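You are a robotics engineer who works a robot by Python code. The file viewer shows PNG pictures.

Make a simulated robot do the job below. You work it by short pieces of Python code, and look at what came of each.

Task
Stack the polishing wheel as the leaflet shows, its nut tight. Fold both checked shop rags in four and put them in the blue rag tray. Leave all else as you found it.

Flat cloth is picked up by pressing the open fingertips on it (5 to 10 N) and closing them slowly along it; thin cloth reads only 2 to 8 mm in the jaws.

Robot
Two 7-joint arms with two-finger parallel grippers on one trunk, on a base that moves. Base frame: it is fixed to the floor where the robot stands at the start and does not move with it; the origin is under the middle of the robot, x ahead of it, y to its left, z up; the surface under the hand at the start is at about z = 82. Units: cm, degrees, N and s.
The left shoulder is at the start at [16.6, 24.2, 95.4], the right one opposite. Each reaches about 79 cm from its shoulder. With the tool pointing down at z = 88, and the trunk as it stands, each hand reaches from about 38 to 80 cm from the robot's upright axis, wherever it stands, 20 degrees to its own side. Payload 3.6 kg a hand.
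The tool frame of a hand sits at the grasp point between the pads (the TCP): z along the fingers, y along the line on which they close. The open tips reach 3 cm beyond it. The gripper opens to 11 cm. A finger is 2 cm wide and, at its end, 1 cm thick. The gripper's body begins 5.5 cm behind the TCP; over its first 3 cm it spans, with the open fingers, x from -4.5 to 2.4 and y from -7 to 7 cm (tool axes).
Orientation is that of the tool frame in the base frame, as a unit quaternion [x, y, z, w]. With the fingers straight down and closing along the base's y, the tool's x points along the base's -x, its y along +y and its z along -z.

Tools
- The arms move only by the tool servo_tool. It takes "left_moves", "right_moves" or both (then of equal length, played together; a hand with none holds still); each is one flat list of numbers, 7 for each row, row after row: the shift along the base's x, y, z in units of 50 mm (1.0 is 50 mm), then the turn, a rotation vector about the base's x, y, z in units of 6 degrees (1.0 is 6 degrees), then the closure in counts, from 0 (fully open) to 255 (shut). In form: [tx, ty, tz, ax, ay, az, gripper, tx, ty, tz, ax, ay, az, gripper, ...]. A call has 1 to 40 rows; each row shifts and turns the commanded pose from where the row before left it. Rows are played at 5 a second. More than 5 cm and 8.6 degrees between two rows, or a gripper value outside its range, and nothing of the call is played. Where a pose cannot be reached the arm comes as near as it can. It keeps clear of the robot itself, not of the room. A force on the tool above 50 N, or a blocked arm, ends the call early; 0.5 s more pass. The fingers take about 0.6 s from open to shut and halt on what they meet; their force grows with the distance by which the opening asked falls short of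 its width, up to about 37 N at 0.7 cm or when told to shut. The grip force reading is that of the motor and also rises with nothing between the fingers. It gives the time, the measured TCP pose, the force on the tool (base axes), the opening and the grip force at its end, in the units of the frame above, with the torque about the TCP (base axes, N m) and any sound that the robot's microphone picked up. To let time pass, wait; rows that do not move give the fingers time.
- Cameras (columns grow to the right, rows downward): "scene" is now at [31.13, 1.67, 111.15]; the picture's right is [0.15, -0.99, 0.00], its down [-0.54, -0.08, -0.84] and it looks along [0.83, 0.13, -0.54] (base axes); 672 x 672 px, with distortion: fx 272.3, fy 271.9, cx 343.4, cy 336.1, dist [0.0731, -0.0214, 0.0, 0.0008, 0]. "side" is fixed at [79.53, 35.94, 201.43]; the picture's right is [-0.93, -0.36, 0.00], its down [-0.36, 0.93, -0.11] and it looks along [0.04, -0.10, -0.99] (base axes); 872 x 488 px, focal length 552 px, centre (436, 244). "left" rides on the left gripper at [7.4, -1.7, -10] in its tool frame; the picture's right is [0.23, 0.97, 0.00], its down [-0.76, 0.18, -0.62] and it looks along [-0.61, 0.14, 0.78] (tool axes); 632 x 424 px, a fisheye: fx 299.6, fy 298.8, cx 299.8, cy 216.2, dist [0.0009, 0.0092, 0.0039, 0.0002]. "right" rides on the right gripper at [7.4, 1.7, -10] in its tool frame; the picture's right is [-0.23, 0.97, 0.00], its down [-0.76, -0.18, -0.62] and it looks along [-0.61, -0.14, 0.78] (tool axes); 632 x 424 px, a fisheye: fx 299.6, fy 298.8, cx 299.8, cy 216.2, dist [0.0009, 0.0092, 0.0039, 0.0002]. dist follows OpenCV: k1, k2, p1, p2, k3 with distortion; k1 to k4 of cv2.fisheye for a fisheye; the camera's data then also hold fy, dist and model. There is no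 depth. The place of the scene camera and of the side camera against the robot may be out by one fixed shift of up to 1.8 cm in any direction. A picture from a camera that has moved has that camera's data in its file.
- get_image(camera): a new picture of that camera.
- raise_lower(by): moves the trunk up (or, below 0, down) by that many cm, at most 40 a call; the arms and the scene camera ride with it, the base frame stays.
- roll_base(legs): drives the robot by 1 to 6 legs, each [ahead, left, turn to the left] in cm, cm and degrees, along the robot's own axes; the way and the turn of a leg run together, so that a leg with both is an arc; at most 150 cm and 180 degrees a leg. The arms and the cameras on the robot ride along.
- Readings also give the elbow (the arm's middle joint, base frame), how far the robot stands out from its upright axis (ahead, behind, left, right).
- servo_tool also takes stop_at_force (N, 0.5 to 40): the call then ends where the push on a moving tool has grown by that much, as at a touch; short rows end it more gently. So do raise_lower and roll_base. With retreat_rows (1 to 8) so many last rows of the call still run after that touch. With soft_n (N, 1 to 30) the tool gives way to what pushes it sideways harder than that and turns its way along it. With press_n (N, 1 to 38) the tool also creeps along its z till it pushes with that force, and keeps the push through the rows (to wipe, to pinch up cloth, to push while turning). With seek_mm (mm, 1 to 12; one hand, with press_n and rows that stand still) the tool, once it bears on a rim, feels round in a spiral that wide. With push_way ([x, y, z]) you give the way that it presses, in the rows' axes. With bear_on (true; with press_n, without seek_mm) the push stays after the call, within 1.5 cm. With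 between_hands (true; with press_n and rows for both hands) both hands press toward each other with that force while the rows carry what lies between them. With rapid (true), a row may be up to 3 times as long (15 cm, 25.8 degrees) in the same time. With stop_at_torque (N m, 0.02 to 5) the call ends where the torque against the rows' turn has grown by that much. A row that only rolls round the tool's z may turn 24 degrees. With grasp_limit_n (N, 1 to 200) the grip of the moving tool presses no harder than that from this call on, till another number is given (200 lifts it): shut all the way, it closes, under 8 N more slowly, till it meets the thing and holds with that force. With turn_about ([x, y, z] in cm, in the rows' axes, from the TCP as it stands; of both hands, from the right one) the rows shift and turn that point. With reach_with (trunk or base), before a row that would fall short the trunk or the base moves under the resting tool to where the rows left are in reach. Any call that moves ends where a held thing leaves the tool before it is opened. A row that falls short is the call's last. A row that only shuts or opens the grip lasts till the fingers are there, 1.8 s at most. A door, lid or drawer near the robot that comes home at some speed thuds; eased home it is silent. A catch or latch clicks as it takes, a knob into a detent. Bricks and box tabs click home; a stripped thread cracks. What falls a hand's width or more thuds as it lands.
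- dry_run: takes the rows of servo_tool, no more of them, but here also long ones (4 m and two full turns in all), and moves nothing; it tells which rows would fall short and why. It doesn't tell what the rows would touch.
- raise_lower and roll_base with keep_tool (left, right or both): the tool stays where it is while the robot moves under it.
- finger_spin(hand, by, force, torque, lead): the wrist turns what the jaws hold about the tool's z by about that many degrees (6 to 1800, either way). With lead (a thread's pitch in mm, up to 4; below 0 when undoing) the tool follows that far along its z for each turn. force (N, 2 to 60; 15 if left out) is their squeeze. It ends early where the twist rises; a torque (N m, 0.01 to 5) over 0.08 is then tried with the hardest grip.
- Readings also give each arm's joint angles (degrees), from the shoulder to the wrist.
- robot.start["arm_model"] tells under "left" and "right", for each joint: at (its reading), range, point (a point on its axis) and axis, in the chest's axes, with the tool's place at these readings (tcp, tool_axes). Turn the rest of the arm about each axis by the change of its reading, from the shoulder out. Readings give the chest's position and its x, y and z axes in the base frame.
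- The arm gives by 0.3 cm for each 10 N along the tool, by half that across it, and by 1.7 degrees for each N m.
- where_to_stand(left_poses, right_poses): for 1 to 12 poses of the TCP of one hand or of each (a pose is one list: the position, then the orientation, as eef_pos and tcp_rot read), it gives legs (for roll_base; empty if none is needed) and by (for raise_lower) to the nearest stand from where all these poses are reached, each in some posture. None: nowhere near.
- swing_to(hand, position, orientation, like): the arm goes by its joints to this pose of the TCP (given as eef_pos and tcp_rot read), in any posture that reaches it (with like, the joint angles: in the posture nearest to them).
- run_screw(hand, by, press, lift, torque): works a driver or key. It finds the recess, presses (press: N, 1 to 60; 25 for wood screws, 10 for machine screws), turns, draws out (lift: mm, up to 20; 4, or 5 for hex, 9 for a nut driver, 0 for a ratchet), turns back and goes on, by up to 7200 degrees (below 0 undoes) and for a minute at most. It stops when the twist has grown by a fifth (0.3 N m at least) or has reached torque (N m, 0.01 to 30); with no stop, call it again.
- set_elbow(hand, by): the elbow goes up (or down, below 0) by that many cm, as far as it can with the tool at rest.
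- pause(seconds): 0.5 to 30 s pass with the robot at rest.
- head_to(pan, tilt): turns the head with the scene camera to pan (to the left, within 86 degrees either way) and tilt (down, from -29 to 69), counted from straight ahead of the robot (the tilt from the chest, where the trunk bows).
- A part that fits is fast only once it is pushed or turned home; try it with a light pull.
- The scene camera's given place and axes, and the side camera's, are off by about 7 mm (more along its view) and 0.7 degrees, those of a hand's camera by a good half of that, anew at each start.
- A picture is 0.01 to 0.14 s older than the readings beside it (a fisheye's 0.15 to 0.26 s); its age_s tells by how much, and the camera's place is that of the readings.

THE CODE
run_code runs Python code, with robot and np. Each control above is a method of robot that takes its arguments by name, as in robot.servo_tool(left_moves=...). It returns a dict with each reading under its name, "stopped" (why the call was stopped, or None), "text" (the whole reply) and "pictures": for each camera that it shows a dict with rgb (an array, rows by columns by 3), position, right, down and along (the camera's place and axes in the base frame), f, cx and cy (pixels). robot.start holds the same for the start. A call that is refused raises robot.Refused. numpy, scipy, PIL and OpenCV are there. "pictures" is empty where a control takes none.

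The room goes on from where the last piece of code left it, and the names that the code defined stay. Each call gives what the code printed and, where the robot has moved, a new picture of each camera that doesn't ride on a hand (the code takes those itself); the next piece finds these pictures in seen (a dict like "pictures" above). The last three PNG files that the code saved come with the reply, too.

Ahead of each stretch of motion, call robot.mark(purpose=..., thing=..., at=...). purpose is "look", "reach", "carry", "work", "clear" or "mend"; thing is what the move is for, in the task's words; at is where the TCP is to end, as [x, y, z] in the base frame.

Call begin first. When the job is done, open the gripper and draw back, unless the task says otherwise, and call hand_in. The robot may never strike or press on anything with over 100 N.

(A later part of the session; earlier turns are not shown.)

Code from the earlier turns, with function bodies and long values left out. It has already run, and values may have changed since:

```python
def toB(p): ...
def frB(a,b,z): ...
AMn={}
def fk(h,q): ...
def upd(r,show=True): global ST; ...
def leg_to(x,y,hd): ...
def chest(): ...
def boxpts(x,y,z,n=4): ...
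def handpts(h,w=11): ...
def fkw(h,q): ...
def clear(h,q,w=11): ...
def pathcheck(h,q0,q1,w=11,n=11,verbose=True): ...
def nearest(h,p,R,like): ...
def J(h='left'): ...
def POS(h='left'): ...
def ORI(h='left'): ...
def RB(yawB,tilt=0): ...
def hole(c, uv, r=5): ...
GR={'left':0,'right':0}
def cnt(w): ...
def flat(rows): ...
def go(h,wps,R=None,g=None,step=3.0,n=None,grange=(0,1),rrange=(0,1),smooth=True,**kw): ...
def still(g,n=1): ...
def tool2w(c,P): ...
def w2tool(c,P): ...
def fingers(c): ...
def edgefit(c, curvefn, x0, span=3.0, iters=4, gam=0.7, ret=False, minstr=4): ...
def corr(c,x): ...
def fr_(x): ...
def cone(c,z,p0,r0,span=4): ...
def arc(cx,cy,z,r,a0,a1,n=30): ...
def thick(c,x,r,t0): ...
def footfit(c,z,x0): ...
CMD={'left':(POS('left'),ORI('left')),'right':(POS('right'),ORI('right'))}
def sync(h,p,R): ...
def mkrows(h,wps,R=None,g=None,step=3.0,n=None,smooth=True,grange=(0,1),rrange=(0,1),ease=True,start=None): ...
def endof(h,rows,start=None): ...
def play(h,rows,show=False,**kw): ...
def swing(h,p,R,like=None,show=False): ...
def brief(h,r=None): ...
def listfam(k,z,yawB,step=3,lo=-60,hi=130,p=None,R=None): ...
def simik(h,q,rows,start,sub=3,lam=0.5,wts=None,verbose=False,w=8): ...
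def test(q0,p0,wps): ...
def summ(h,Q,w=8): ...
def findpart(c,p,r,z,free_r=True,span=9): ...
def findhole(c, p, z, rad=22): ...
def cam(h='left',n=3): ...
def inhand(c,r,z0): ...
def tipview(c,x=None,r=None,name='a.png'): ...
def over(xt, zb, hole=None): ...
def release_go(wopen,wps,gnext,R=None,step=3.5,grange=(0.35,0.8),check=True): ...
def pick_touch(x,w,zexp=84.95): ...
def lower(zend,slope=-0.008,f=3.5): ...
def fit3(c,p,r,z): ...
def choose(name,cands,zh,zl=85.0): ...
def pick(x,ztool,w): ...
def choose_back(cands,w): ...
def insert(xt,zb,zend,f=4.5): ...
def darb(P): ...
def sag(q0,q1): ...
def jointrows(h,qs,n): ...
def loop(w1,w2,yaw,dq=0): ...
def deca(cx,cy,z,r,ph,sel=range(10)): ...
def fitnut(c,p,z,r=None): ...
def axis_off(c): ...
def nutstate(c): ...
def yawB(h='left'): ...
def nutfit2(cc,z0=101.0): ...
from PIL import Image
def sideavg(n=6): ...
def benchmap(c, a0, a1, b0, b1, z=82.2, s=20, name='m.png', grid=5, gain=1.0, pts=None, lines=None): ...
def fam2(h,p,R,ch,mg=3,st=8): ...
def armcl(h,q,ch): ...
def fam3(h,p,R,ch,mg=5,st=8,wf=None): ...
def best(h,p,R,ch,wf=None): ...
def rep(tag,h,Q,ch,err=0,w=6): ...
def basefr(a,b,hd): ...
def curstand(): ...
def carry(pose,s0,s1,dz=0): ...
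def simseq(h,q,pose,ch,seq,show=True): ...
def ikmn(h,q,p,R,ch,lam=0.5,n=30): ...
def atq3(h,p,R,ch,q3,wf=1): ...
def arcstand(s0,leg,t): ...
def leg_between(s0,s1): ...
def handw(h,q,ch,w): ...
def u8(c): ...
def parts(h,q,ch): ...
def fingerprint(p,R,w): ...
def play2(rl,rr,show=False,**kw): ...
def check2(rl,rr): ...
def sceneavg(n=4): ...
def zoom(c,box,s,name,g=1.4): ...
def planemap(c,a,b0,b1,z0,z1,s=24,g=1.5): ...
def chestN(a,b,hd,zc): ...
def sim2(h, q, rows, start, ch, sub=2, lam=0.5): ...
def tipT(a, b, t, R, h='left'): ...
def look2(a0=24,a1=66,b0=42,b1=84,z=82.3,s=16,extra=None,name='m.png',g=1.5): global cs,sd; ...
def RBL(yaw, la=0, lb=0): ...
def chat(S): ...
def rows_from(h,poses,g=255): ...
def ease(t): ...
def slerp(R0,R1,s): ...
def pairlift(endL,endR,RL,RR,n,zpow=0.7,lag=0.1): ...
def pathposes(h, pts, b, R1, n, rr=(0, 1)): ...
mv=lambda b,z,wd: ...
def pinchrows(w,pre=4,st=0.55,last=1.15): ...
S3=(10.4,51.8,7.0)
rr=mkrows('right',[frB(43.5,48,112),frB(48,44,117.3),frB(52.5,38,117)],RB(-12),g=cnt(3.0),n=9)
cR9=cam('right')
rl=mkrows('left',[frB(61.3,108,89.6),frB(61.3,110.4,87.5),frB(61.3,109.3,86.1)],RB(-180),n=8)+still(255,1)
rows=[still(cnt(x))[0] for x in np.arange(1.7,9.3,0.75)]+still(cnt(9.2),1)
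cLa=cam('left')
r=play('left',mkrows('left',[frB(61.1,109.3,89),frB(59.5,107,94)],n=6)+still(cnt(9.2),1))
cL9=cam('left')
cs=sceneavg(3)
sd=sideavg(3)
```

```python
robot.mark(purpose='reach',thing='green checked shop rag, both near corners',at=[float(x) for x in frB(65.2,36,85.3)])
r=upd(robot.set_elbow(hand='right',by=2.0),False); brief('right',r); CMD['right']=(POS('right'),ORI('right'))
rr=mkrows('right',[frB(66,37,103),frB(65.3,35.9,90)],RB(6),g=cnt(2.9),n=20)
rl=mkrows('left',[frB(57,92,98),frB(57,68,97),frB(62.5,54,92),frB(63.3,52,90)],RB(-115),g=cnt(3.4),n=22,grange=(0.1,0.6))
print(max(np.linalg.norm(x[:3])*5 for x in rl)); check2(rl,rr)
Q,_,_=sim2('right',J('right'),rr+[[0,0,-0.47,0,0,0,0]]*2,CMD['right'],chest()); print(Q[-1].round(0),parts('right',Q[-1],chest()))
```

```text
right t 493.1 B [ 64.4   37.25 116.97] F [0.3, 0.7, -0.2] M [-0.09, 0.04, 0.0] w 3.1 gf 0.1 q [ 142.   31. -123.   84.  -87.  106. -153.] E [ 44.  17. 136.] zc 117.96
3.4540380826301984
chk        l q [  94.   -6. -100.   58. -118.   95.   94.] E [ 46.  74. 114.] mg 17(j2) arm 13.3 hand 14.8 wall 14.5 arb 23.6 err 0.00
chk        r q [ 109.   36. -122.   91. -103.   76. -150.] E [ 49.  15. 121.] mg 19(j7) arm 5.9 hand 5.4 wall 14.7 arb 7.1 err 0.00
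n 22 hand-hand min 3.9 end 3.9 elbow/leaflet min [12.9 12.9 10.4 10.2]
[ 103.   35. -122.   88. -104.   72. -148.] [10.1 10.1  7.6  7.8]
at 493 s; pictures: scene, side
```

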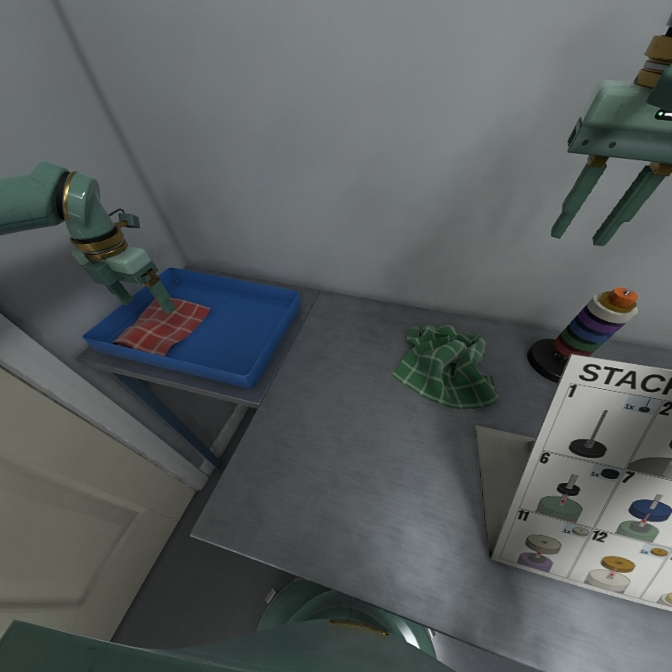

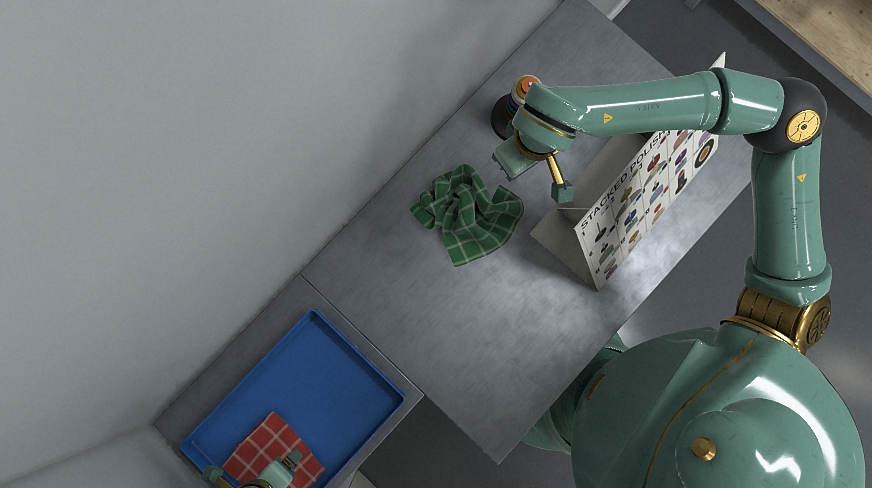

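```python
import inspect
print(len(rl), len(rr))
print(CMD['left'][0], CMD['right'][0], GR)
check2(rl,rr)
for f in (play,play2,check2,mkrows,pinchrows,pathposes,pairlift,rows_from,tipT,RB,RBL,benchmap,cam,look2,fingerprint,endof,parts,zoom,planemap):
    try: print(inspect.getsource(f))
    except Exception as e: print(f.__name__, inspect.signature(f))
```

```text
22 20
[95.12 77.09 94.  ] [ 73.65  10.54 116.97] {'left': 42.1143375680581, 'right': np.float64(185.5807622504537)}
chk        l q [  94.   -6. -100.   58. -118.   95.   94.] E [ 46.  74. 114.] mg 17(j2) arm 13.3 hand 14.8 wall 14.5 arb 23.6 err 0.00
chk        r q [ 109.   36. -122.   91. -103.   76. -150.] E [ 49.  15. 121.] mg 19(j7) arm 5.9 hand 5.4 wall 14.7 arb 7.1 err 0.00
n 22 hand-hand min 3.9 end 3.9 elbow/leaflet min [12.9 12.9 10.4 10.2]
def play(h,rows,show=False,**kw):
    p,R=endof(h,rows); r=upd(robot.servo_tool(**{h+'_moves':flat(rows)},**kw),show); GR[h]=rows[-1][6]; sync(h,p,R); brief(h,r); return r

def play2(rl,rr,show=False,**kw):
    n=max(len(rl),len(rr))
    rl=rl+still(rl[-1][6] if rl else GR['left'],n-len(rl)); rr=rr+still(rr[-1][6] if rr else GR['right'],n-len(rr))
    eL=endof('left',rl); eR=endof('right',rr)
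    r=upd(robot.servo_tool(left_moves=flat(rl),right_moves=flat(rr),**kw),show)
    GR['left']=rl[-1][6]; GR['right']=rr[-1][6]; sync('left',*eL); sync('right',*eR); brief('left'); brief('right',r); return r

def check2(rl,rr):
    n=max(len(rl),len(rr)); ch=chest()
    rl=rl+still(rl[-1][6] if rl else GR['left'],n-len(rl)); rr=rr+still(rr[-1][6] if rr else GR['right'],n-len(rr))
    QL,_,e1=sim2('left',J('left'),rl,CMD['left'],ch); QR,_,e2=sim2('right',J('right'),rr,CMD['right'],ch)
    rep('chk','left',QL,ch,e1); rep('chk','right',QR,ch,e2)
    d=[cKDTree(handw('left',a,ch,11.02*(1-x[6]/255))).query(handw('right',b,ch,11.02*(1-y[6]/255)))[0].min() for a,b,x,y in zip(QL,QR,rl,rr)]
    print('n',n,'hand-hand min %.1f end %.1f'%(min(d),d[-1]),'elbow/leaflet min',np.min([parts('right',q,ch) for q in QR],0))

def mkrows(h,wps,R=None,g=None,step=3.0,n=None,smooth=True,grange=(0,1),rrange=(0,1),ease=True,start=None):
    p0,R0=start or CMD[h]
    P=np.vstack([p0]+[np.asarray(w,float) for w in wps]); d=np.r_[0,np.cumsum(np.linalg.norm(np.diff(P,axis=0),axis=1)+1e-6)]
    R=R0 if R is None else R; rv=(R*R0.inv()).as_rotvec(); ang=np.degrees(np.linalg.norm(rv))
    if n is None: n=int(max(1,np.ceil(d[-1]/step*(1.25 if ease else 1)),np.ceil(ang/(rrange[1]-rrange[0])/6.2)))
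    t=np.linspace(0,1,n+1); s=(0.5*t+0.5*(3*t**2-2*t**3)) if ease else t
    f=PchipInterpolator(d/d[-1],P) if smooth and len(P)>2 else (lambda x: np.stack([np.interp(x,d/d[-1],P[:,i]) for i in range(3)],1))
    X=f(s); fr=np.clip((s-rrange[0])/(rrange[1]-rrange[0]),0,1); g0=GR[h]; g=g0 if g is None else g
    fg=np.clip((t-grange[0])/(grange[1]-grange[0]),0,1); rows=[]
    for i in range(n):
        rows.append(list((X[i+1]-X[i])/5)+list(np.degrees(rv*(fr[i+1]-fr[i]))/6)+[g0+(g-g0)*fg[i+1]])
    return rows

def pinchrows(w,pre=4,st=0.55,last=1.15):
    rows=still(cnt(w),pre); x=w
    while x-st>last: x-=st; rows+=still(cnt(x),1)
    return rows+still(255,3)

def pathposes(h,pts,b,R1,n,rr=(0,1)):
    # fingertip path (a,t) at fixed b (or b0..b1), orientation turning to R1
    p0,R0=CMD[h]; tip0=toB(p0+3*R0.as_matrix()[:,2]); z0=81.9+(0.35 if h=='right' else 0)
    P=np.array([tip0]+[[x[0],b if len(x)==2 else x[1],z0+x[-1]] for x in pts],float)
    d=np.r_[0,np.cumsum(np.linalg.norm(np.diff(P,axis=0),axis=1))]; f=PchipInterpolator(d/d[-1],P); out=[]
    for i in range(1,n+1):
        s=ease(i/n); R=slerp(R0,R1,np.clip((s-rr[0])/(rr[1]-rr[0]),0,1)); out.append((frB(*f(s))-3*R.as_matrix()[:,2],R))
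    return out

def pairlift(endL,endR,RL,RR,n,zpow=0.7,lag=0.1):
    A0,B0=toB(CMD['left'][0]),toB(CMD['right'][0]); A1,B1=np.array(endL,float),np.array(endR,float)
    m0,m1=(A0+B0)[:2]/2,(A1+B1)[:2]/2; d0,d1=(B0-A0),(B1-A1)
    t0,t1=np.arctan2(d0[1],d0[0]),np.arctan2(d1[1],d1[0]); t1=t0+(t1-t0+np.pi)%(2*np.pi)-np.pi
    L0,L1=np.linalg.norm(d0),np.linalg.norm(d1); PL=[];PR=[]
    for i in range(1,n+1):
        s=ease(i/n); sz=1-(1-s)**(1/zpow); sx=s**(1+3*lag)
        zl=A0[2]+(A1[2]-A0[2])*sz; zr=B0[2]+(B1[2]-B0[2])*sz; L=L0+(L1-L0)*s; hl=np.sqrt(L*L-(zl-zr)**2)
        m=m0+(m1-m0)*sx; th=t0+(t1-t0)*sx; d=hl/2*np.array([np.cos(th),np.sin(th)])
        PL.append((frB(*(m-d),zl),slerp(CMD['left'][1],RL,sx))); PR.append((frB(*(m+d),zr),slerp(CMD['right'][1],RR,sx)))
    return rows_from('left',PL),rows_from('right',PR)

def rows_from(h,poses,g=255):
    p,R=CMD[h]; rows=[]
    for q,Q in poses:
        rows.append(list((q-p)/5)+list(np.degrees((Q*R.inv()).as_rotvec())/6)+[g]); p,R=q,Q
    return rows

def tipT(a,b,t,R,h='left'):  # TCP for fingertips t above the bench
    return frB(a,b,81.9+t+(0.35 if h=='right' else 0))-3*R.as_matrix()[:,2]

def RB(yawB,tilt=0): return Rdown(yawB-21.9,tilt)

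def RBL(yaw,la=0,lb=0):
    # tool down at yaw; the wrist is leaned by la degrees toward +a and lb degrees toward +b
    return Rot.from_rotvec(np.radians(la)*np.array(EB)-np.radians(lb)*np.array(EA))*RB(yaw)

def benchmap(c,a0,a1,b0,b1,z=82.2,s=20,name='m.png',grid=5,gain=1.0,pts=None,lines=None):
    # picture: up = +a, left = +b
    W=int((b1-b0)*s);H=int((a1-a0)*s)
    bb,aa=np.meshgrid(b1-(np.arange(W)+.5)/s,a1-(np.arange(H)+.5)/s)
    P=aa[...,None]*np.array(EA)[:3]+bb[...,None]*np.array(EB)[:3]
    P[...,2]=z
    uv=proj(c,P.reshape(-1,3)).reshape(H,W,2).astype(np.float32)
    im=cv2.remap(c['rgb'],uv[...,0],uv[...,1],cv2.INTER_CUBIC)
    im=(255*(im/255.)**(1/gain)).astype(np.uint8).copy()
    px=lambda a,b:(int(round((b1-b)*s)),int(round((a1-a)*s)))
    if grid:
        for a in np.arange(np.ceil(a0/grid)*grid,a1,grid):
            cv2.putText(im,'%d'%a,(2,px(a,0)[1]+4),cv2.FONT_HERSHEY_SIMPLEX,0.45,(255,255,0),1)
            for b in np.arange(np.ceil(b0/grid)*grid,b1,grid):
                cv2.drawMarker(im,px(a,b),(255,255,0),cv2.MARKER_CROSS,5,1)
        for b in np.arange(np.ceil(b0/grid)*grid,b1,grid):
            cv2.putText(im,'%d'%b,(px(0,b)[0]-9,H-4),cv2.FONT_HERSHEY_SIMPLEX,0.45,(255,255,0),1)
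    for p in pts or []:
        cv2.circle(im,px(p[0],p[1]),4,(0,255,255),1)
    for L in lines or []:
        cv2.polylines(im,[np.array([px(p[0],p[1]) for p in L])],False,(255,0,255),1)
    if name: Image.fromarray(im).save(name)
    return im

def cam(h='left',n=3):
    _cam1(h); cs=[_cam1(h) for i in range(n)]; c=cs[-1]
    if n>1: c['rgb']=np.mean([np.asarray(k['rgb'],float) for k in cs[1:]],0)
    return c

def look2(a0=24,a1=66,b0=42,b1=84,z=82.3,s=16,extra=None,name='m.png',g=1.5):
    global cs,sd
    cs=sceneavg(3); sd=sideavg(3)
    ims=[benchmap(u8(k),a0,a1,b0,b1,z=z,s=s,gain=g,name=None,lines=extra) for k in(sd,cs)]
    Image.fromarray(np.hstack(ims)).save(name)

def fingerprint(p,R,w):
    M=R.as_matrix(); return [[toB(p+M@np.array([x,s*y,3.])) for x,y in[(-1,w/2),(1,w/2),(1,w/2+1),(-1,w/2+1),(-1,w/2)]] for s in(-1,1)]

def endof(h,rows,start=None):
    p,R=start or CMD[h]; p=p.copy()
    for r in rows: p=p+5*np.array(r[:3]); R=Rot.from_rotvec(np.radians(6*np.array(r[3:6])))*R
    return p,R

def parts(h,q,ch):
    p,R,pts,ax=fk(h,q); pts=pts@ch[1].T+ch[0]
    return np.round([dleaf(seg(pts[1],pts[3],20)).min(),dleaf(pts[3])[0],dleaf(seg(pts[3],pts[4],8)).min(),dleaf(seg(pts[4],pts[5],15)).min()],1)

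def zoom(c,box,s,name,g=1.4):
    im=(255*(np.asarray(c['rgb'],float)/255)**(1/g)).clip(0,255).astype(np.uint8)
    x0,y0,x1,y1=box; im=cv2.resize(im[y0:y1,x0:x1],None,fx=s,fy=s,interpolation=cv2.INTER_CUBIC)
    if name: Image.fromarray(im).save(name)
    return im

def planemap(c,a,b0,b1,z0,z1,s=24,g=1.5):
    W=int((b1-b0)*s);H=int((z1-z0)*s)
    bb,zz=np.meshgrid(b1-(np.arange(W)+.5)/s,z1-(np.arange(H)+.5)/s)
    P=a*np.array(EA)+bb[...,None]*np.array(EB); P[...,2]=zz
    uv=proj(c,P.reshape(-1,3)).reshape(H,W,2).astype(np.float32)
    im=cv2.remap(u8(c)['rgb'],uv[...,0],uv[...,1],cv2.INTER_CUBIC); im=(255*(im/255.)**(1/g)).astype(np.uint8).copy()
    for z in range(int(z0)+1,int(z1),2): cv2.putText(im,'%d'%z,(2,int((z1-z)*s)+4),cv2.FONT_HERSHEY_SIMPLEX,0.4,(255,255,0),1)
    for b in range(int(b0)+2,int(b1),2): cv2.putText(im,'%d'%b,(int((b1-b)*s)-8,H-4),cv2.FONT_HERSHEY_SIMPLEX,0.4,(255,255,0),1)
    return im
at 493 s; pictures: none, as the robot has not moved
```

```python
eL=endof('left',rl); eR=endof('right',rr)
print(toB(eL[0]),toB(eR[0]))
fp=fingerprint(frB(63.5,51.5,85),RB(-115),3.4)+fingerprint(frB(65.2,36,85),RB(6),2.9)
look2(50,84,26,62,z=82.6,s=20,extra=fp,name='m.png')
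cr=cam('right')
benchmap(u8(cr),52,82,28,60,z=82.8,s=28,name='r.png',gain=1.4,lines=fp)
Image.fromarray(u8(sd)['rgb']).save('s.png')
```

```text
[63.3 52.  90. ] [65.3 35.9 90. ]
at 493 s; pictures: m.png, r.png, s.png
```

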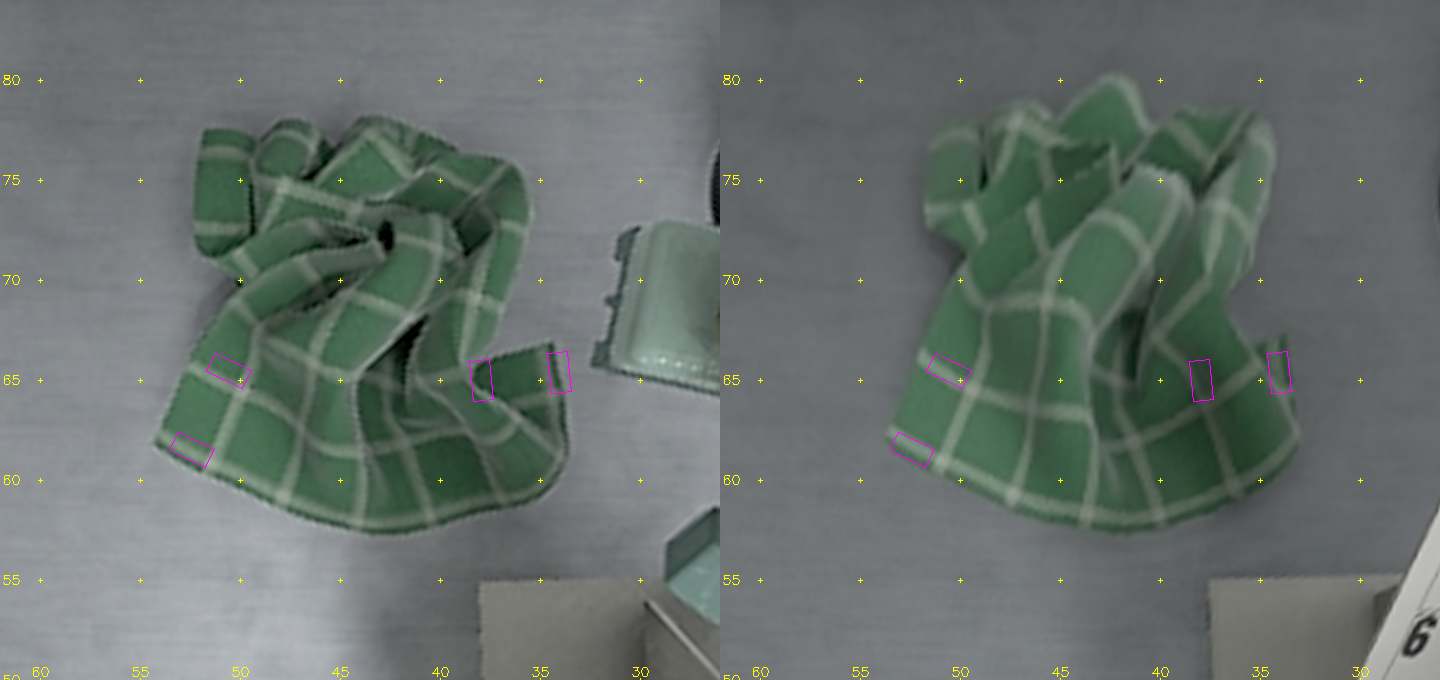

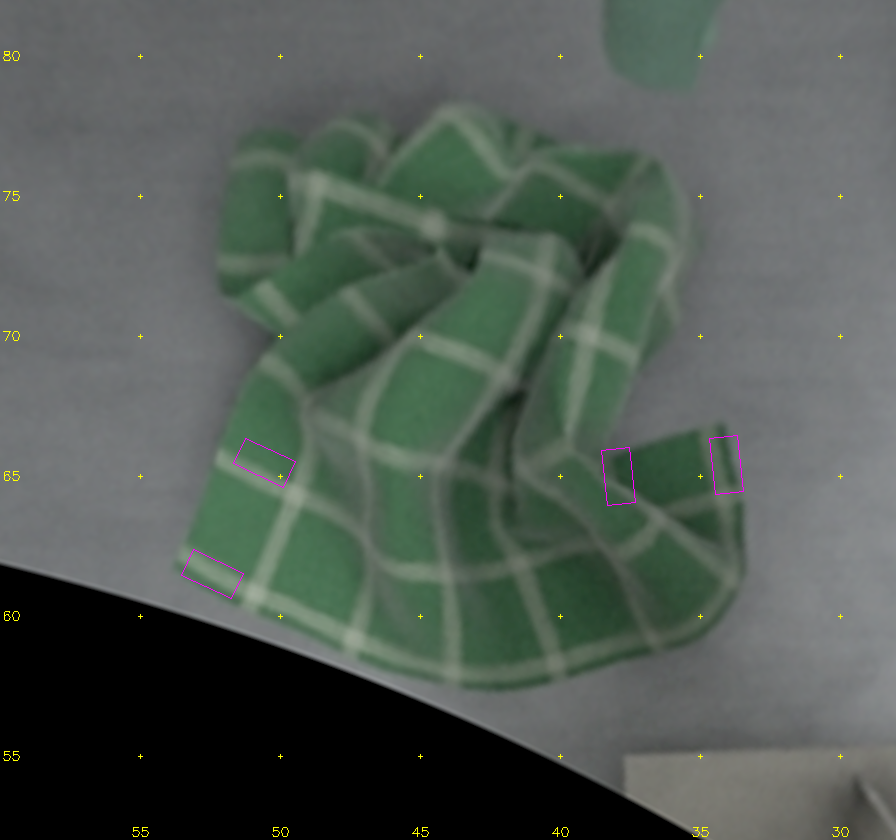

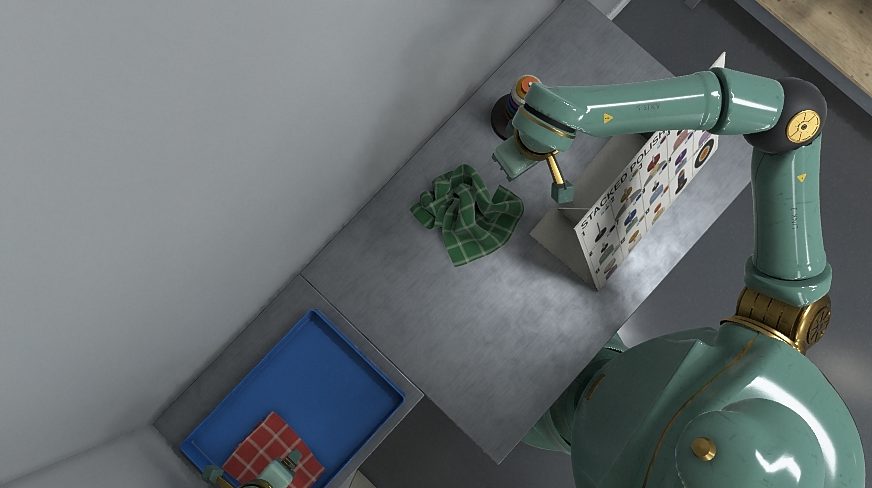

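```python
robot.mark(purpose='reach',thing='green checked shop rag, its two near corners',at=[float(x) for x in frB(63.5,51.5,85)])
r=play2(rl+still(rl[-1][6],1),rr+still(rr[-1][6],3))
cl=cam('left'); cr=cam('right')
fp=fingerprint(frB(63.5,51.5,85),RB(-115),3.4)+fingerprint(frB(65.2,36,85),RB(6),2.9)
i1=benchmap(u8(cl),56,72,44,60,z=82.1,s=40,name=None,gain=1.4,lines=fp,grid=2)
i2=benchmap(u8(cr),56,72,28,44,z=82.4,s=40,name=None,gain=1.4,lines=fp,grid=2)
Image.fromarray(np.hstack([i1,i2])).save('m.png')
Image.fromarray(np.hstack([zoom(cl,(0,0,632,424),1.2,None),zoom(cr,(0,0,632,424),1.2,None)])).save('r.png')
```

```text
left t 498.1 B [63.33 51.99 89.91] F [-0.4, -0.1, 0.7] M [0.02, -0.05, 0.0] w 3.53 gf 0.0 q [  94.   -5. -100.   59. -119.   95.   95.] E [ 46.  74. 114.] zc 117.91
right t 498.1 B [65.33 35.86 90.08] F [0.5, 0.7, -0.1] M [-0.1, 0.06, 0.0] w 3.1 gf 0.1 q [ 113.   35. -127.   91.  -98.   72. -149.] E [ 49.  16. 122.] zc 117.91
at 498 s; pictures: scene, side, m.png, r.png
```

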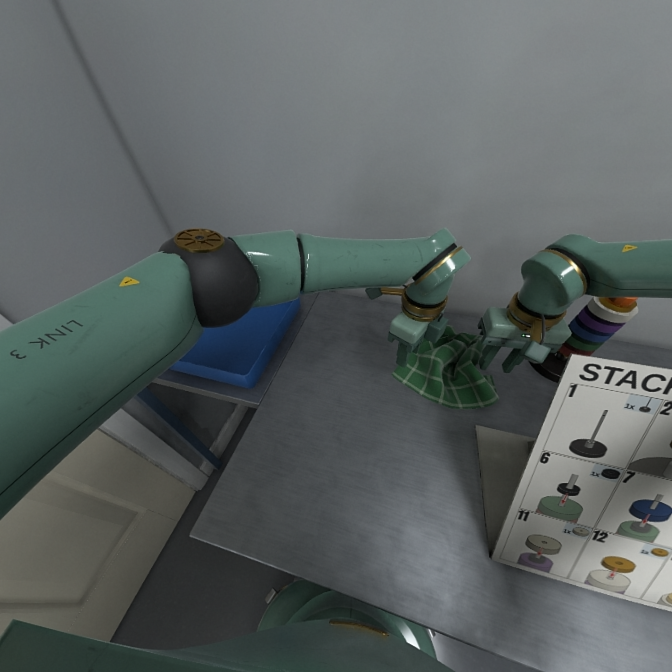

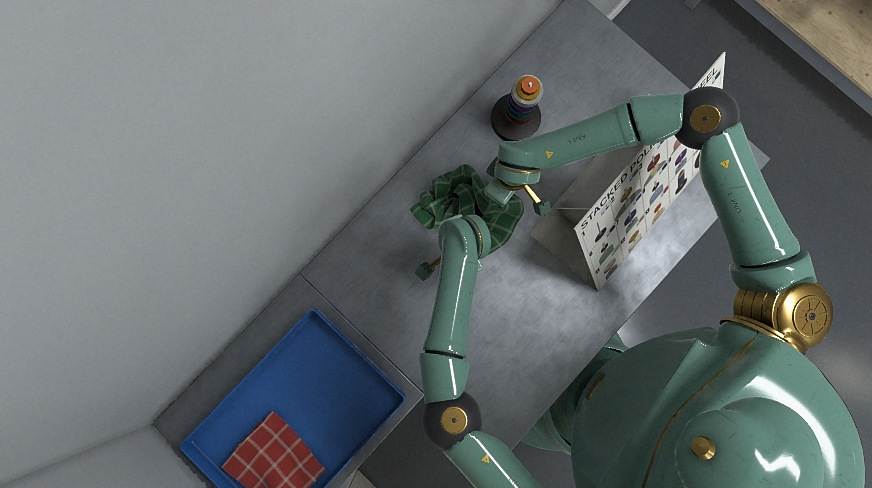

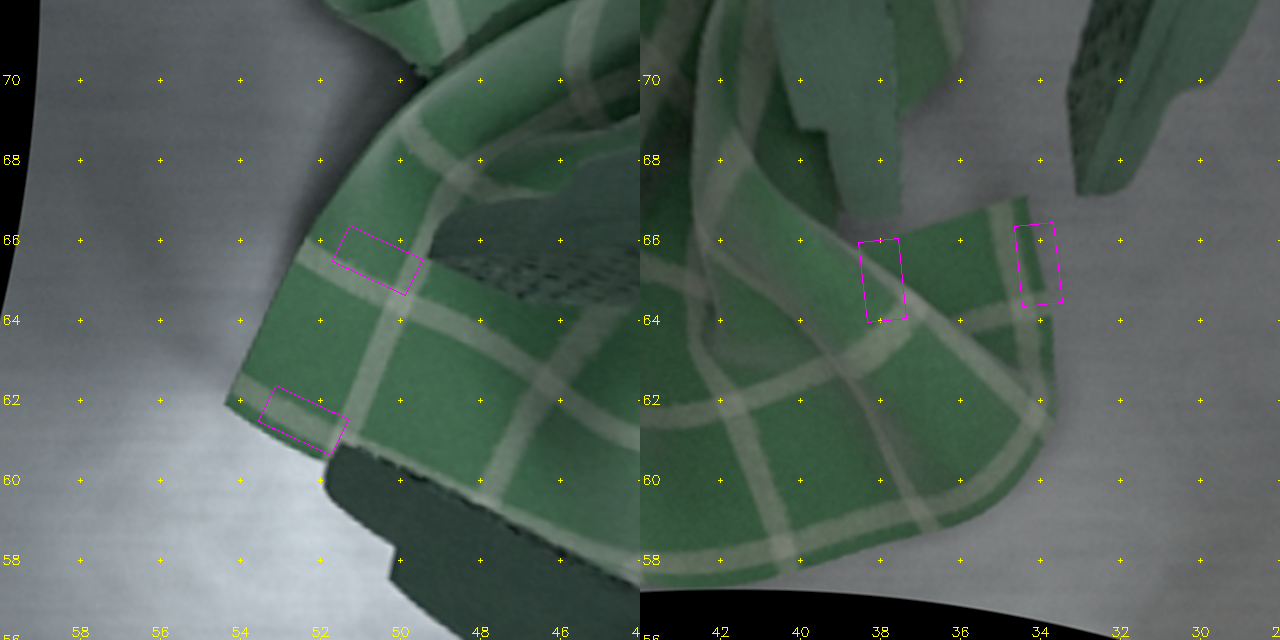

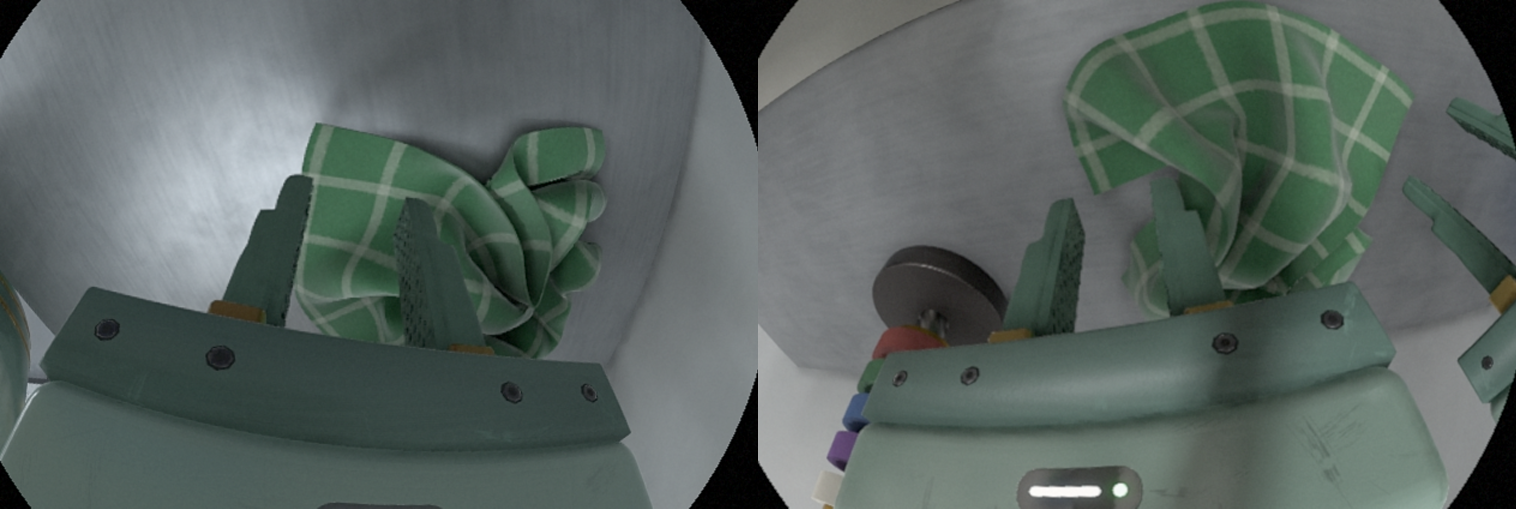

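```python
print(chest()[0], toB(chest()[0]), curstand())
```

```text
[ 33.99  42.68 117.91] [ 15.62  52.28 117.91] (np.float64(10.141392546364026), np.float64(51.47741890596839), 6.999999999999998)
at 498 s; pictures: none, as the robot has not moved
```

```python
ch=chest()
for h in ('left','right'):
    p,R,pts,ax=fk(h,J(h)); print(h,[toB(x).round(0) for x in (pts@ch[1].T+ch[0])[[1,3,5]]], AMn[h]['rng'].T.round(0))
def T(a,b,t,R,h): return tuple(toB(tipT(a,b,t,R,h)))
for a0 in (42,45):
  for la0 in (0,15):
    print('--- a0',a0,'lean',la0)
    for h,b,st in (('left',75.3,(63.46,52.18,85)),('right',49.7,(65.3,36.3,85.3))):
        R0=RBL(-90,la0,0); R1=RBL(-90,-15,0); R2=RBL(-90,0,15 if h=='right' else 0)
        mid=(59,b-7,104)
        seq=[('pinch',[st],RB(-115 if h=='left' else 12)),('hang',[mid,T(a0,b,31.5,R0,h)],R0),('away',[T(a0+7,b,26.6,R0,h),T(a0+26,b,13,R1,h)],R1),('back',[T(a0+18,b,7,R2,h),T(a0+9.5,b,0.5,R2,h)],R2)]
        simseq(h,J(h),CMD[h],ch,seq)
```

```text
left [array([ 15.,  76., 118.]), array([ 46.,  74., 114.]), array([ 63.,  52., 109.])] [[ -66.  -23. -147.    2. -164. -164. -172.]
 [ 170.  147.  147.  144.  164.  164.  172.]]
right [array([ 20.,  29., 118.]), array([ 49.,  16., 122.]), array([ 65.,  36., 109.])] [[ -66.  -23. -147.    2. -164. -164. -172.]
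 [ 170.  147.  147.  144.  164.  164.  172.]]
--- a0 42 lean 0
pinch      l q [  88.   -7. -101.   53. -120.   90.   93.] E [ 45.  73. 111.] mg 16(j2) arm 13.4 hand 15.1 wall 14.3 arb 23.5 err 0.00
hang       l q [ 128.   51.  -85.  126. -103.  126.  117.] E [ 31. 101. 128.] mg 18(j2) arm 14.5 hand 16.5 wall 14.4 arb 24.7 err 0.00
away       l q [ 101.   33.  -96.   86. -126.   90.  112.] E [ 40.  94. 118.] mg 19(j4) arm 34.1 hand 33.3 wall 12.6 arb 47.6 err 0.00
back       l q [  89.   43. -102.  110. -130.   89.  126.] E [ 36.  99. 113.] mg 34(j5) arm 31.7 hand 33.3 wall 13.6 arb 47.7 err 0.00
pinch      r q [ 105.   33. -125.   88. -102.   69. -153.] E [ 49.  17. 119.] mg 19(j7) arm 3.7 hand 7.2 wall 15.1 arb 7.2 err 0.00
hang       r q [139.  25. -93. 120. -83. 102. -23.] E [ 44.  21. 137.] mg 22(j7) arm 4.4 hand 3.0 wall 15.4 arb 7.8 err 0.00
away       r q [ 116.   19. -116.   89. -110.   79.  -36.] E [ 51.  25. 125.] mg 25(j4) arm 10.8 hand 8.8 wall 12.7 arb 22.6 err 0.00
back       r q [ 105.    7. -122.  100. -112.   86.  -19.] E [ 52.  31. 119.] mg 25(j3) arm 2.6 hand 11.8 wall 13.7 arb 23.0 err 0.00
--- a0 42 lean 15
pinch      l q [  88.   -7. -101.   53. -120.   90.   93.] E [ 45.  73. 111.] mg 16(j2) arm 13.4 hand 15.1 wall 14.3 arb 23.5 err 0.00
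hang       l q [127.  46. -91. 115. -99. 133. 107.] E [ 33.  99. 129.] mg 18(j2) arm 14.5 hand 16.5 wall 14.3 arb 24.6 err 0.00
away       l q [ 101.   33.  -96.   86. -126.   90.  112.] E [ 40.  94. 118.] mg 30(j4) arm 34.2 hand 33.5 wall 12.6 arb 47.6 err 0.00
back       l q [  89.   43. -102.  110. -130.   89.  126.] E [ 36.  99. 113.] mg 34(j5) arm 31.7 hand 33.3 wall 13.6 arb 47.7 err 0.00
pinch      r q [ 105.   33. -125.   88. -102.   69. -153.] E [ 49.  17. 119.] mg 19(j7) arm 3.7 hand 7.2 wall 15.1 arb 7.2 err 0.00
hang       r q [136.  25. -97. 112. -74. 105. -34.] E [ 45.  21. 135.] mg 21(j7) arm 4.5 hand 4.2 wall 15.3 arb 7.8 err 0.00
away       r q [ 117.   18. -118.   89. -108.   76.  -35.] E [ 50.  25. 126.] mg 29(j3) arm 11.1 hand 9.2 wall 12.7 arb 22.6 err 0.00
back       r q [ 106.    7. -124.  100. -111.   85.  -18.] E [ 52.  31. 120.] mg 23(j3) arm 2.9 hand 11.8 wall 13.7 arb 23.0 err 0.00
--- a0 45 lean 0
pinch      l q [  88.   -7. -101.   53. -120.   90.   93.] E [ 45.  73. 111.] mg 16(j2) arm 13.4 hand 15.1 wall 14.3 arb 23.5 err 0.00
hang       l q [ 128.   48.  -88.  120. -105.  125.  113.] E [ 32. 100. 129.] mg 18(j2) arm 14.5 hand 16.5 wall 14.4 arb 24.7 err 0.00
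away       l q [ 100.   28.  -95.   76. -124.   89.  107.] E [ 42.  92. 118.] mg 25(j4) arm 34.9 hand 33.6 wall 9.6 arb 47.3 err 0.00
back       l q [  89.   40. -101.  103. -128.   89.  122.] E [ 37.  97. 113.] mg 36(j5) arm 32.0 hand 33.6 wall 10.6 arb 47.3 err 0.00
pinch      r q [ 105.   33. -125.   88. -102.   69. -153.] E [ 49.  17. 119.] mg 19(j7) arm 3.7 hand 7.2 wall 15.1 arb 7.2 err 0.00
hang       r q [138.  25. -96. 115. -86. 104. -29.] E [ 45.  21. 136.] mg 22(j7) arm 4.4 hand 2.8 wall 15.4 arb 7.8 err 0.00
away       r q [ 114.   17. -115.   81. -109.   79.  -42.] E [ 51.  26. 124.] mg 29(j4) arm 10.1 hand 9.7 wall 9.7 arb 22.0 err 0.00
back       r q [ 104.    8. -122.   94. -111.   87.  -25.] E [ 52.  31. 119.] mg 25(j3) arm 3.0 hand 13.1 wall 10.7 arb 22.3 err 0.00
--- a0 45 lean 15
pinch      l q [  88.   -7. -101.   53. -120.   90.   93.] E [ 45.  73. 111.] mg 16(j2) arm 13.4 hand 15.1 wall 14.3 arb 23.5 err 0.00
hang       l q [ 128.   43.  -94.  108. -101.  134.  102.] E [ 34.  98. 129.] mg 18(j2) arm 14.6 hand 16.5 wall 14.3 arb 24.6 err 0.00
away       l q [ 100.   28.  -95.   76. -124.   89.  107.] E [ 42.  92. 118.] mg 32(j6) arm 35.2 hand 33.8 wall 9.6 arb 47.3 err 0.00
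back       l q [  89.   40. -101.  103. -128.   89.  122.] E [ 37.  97. 113.] mg 36(j5) arm 32.0 hand 33.6 wall 10.6 arb 47.3 err 0.00
pinch      r q [ 105.   33. -125.   88. -102.   69. -153.] E [ 49.  17. 119.] mg 19(j7) arm 3.7 hand 7.2 wall 15.1 arb 7.2 err 0.00
hang       r q [ 136.   25. -100.  106.  -76.  108.  -40.] E [ 46.  21. 135.] mg 22(j7) arm 4.5 hand 4.2 wall 15.3 arb 7.8 err 0.00
away       r q [ 115.   16. -117.   81. -106.   77.  -42.] E [ 51.  26. 125.] mg 30(j3) arm 10.6 hand 10.2 wall 9.7 arb 22.0 err 0.00
back       r q [ 105.    7. -123.   94. -110.   86.  -25.] E [ 52.  31. 119.] mg 24(j3) arm 3.3 hand 13.1 wall 10.7 arb 22.3 err 0.00
at 498 s; pictures: none, as the robot has not moved
```

```python
rl=mkrows('left',[frB(63.46,52.18,87.0)],RB(-115),g=cnt(3.1),n=3)
rr=mkrows('right',[frB(66.2,35.2,87.0)],RB(11),g=cnt(2.8),n=3)
check2(rl,rr); print(parts('right',sim2('right',J('right'),rr,CMD['right'],chest())[0][-1],chest()))
r=play2(rl+still(rl[-1][6],2),rr+still(rr[-1][6],2))
cl0,cr0=cl,cr
cl=cam('left'); cr=cam('right')
fp=fingerprint(frB(63.46,52.18,85),RB(-115),3.2)+fingerprint(frB(65.4,36.05,85),RB(11),2.9)
i1=benchmap(u8(cl),58,70,46,58,z=82.1,s=50,name=None,gain=1.4,lines=fp,grid=2)
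i2=benchmap(u8(cr),59,71,30,42,z=82.4,s=50,name=None,gain=1.4,lines=fp,grid=2)
Image.fromarray(np.hstack([i1,i2])).save('m.png')
Image.fromarray(np.hstack([zoom(cl,(150,40,470,280),2.4,None),zoom(cr,(180,40,500,280),2.4,None)])).save('r.png')
```

```text
chk        l q [  90.   -7. -101.   55. -119.   92.   94.] E [ 45.  74. 112.] mg 16(j2) arm 13.4 hand 15.0 wall 14.3 arb 23.5 err 0.00
chk        r q [ 106.   35. -124.   87. -101.   72. -156.] E [ 49.  16. 120.] mg 16(j7) arm 4.6 hand 6.8 wall 14.3 arb 6.0 err 0.00
n 3 hand-hand min 4.1 end 4.6 elbow/leaflet min [11.4 11.4  9.   9.1]
[11.4 11.4  9.   9.1]
left t 499.5 B [63.46 52.17 86.92] F [-0.5, 0.0, 0.7] M [0.01, -0.07, 0.0] w 3.2 gf 0.0 q [  90.   -6. -101.   56. -119.   92.   94.] E [ 45.  74. 113.] zc 117.9
right t 499.5 B [66.24 35.1  87.01] F [0.4, 0.5, -0.2] M [-0.07, 0.04, 0.0] w 2.81 gf 0.0 q [ 108.   34. -128.   87.  -98.   69. -156.] E [ 49.  17. 121.] zc 117.9
at 499 s; pictures: scene, side, m.png, r.png
```

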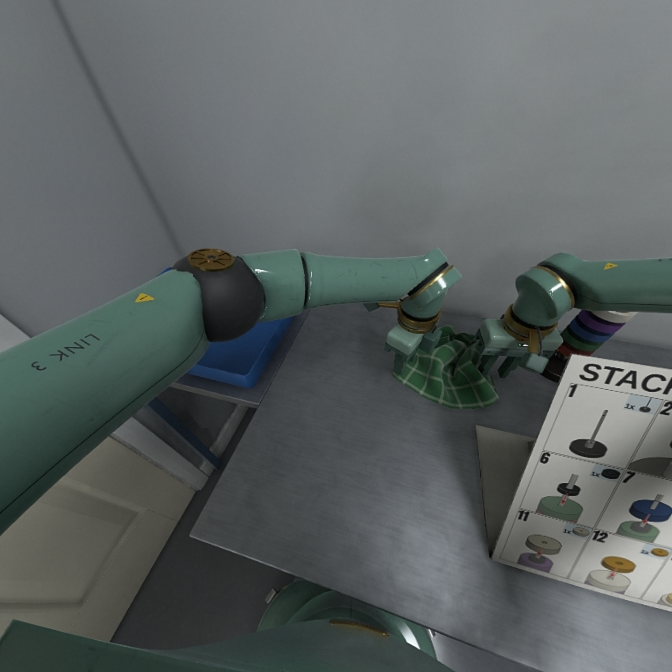

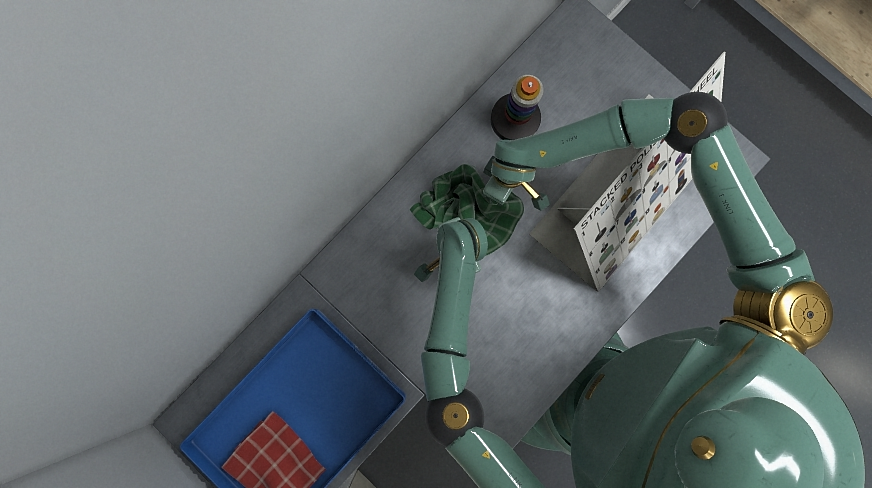

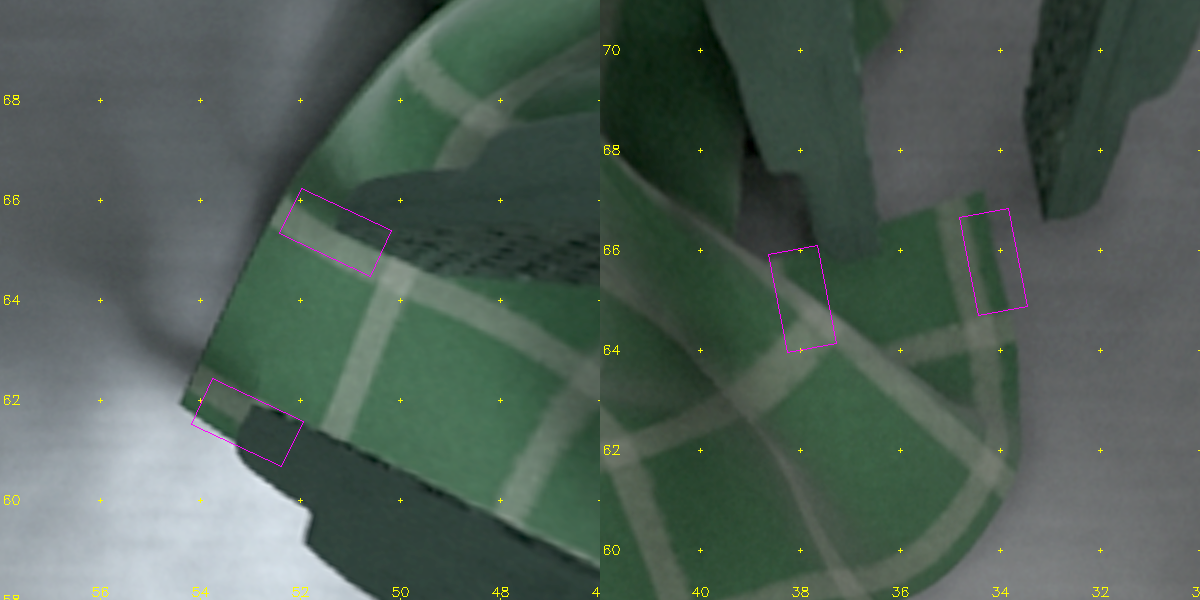

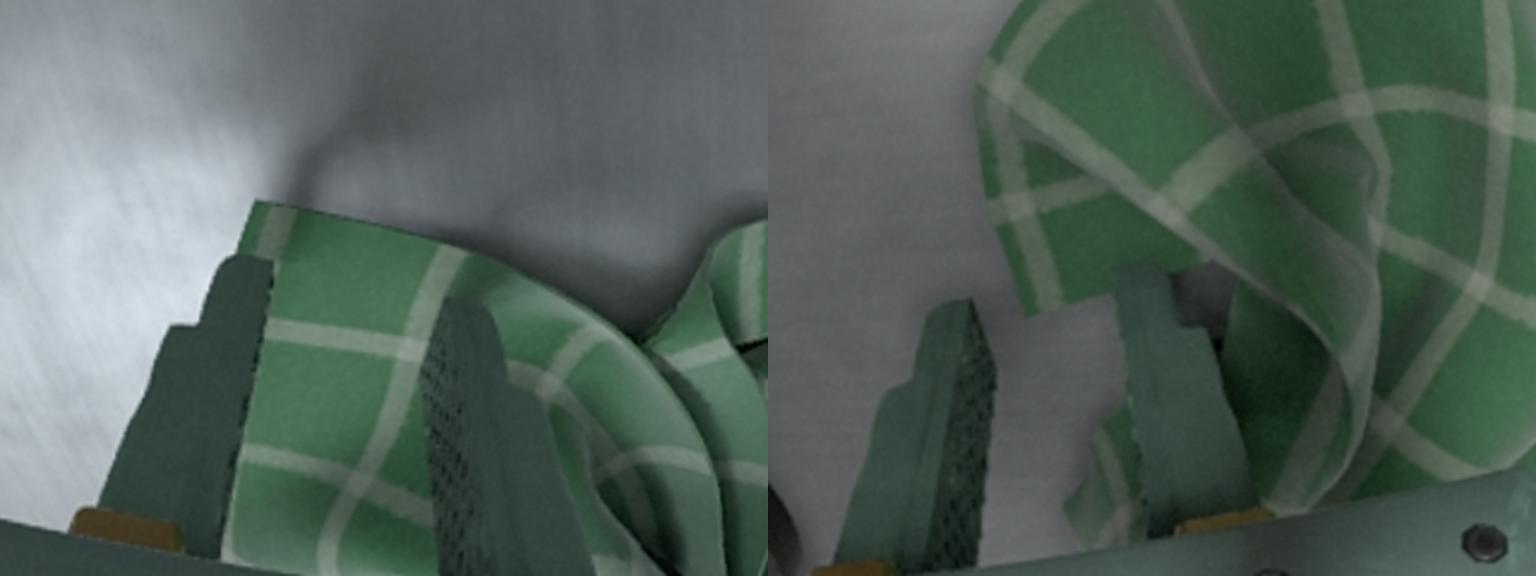

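```python
rl=mkrows('left',[frB(63.5,52.05,85.45)],RB(-115),n=3)
rr=mkrows('right',[frB(66.05,35.55,86.1),frB(65.68,36.2,85.78)],RB(11),n=3)
r=play2(rl,rr)
pl=pinchrows(3.1); pr=pinchrows(2.8)
print(len(pl),len(pr),[round(x[6]) for x in pl],[round(x[6]) for x in pr])
while len(pr)<len(pl): pr=pr[:1]+pr
r=play2(pl,pr,press_n=6)
cl=cam('left'); cr=cam('right')
Image.fromarray(np.hstack([zoom(cl,(150,40,470,280),2.4,None),zoom(cr,(180,40,500,280),2.4,None)])).save('r.png')
```

```text
left t 500.5 B [63.52 51.99 85.39] F [-0.6, 0.0, 0.8] M [0.01, -0.08, 0.0] w 3.2 gf 0.0 q [  88.   -7. -101.   54. -120.   90.   94.] E [ 45.  73. 111.] zc 117.9
right t 500.5 B [65.77 36.12 85.78] F [0.4, 0.7, 0.0] M [-0.09, 0.04, -0.01] w 2.81 gf 0.1 q [ 107.   32. -127.   87.  -98.   68. -153.] E [ 50.  17. 120.] zc 117.9
10 9 [183, 183, 183, 183, 196, 209, 221, 255, 255, 255] [190, 190, 190, 190, 203, 216, 255, 255, 255]
left t 508.1 B [63.5  51.96 85.02] F [-0.8, 0.3, 5.4] M [0.06, -0.04, 0.0] w 0.79 gf 31.9 q [  88.   -8. -101.   53. -120.   90.   94.] E [ 45.  73. 111.] zc 117.92
right t 508.1 B [65.69 36.18 85.3 ] F [1.1, 1.2, 7.8] M [-0.01, 0.03, -0.01] w 0.0 gf 20.0 q [ 106.   32. -127.   86.  -99.   67. -153.] E [ 50.  17. 119.] zc 117.92
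at 508 s; pictures: scene, side, r.png
```

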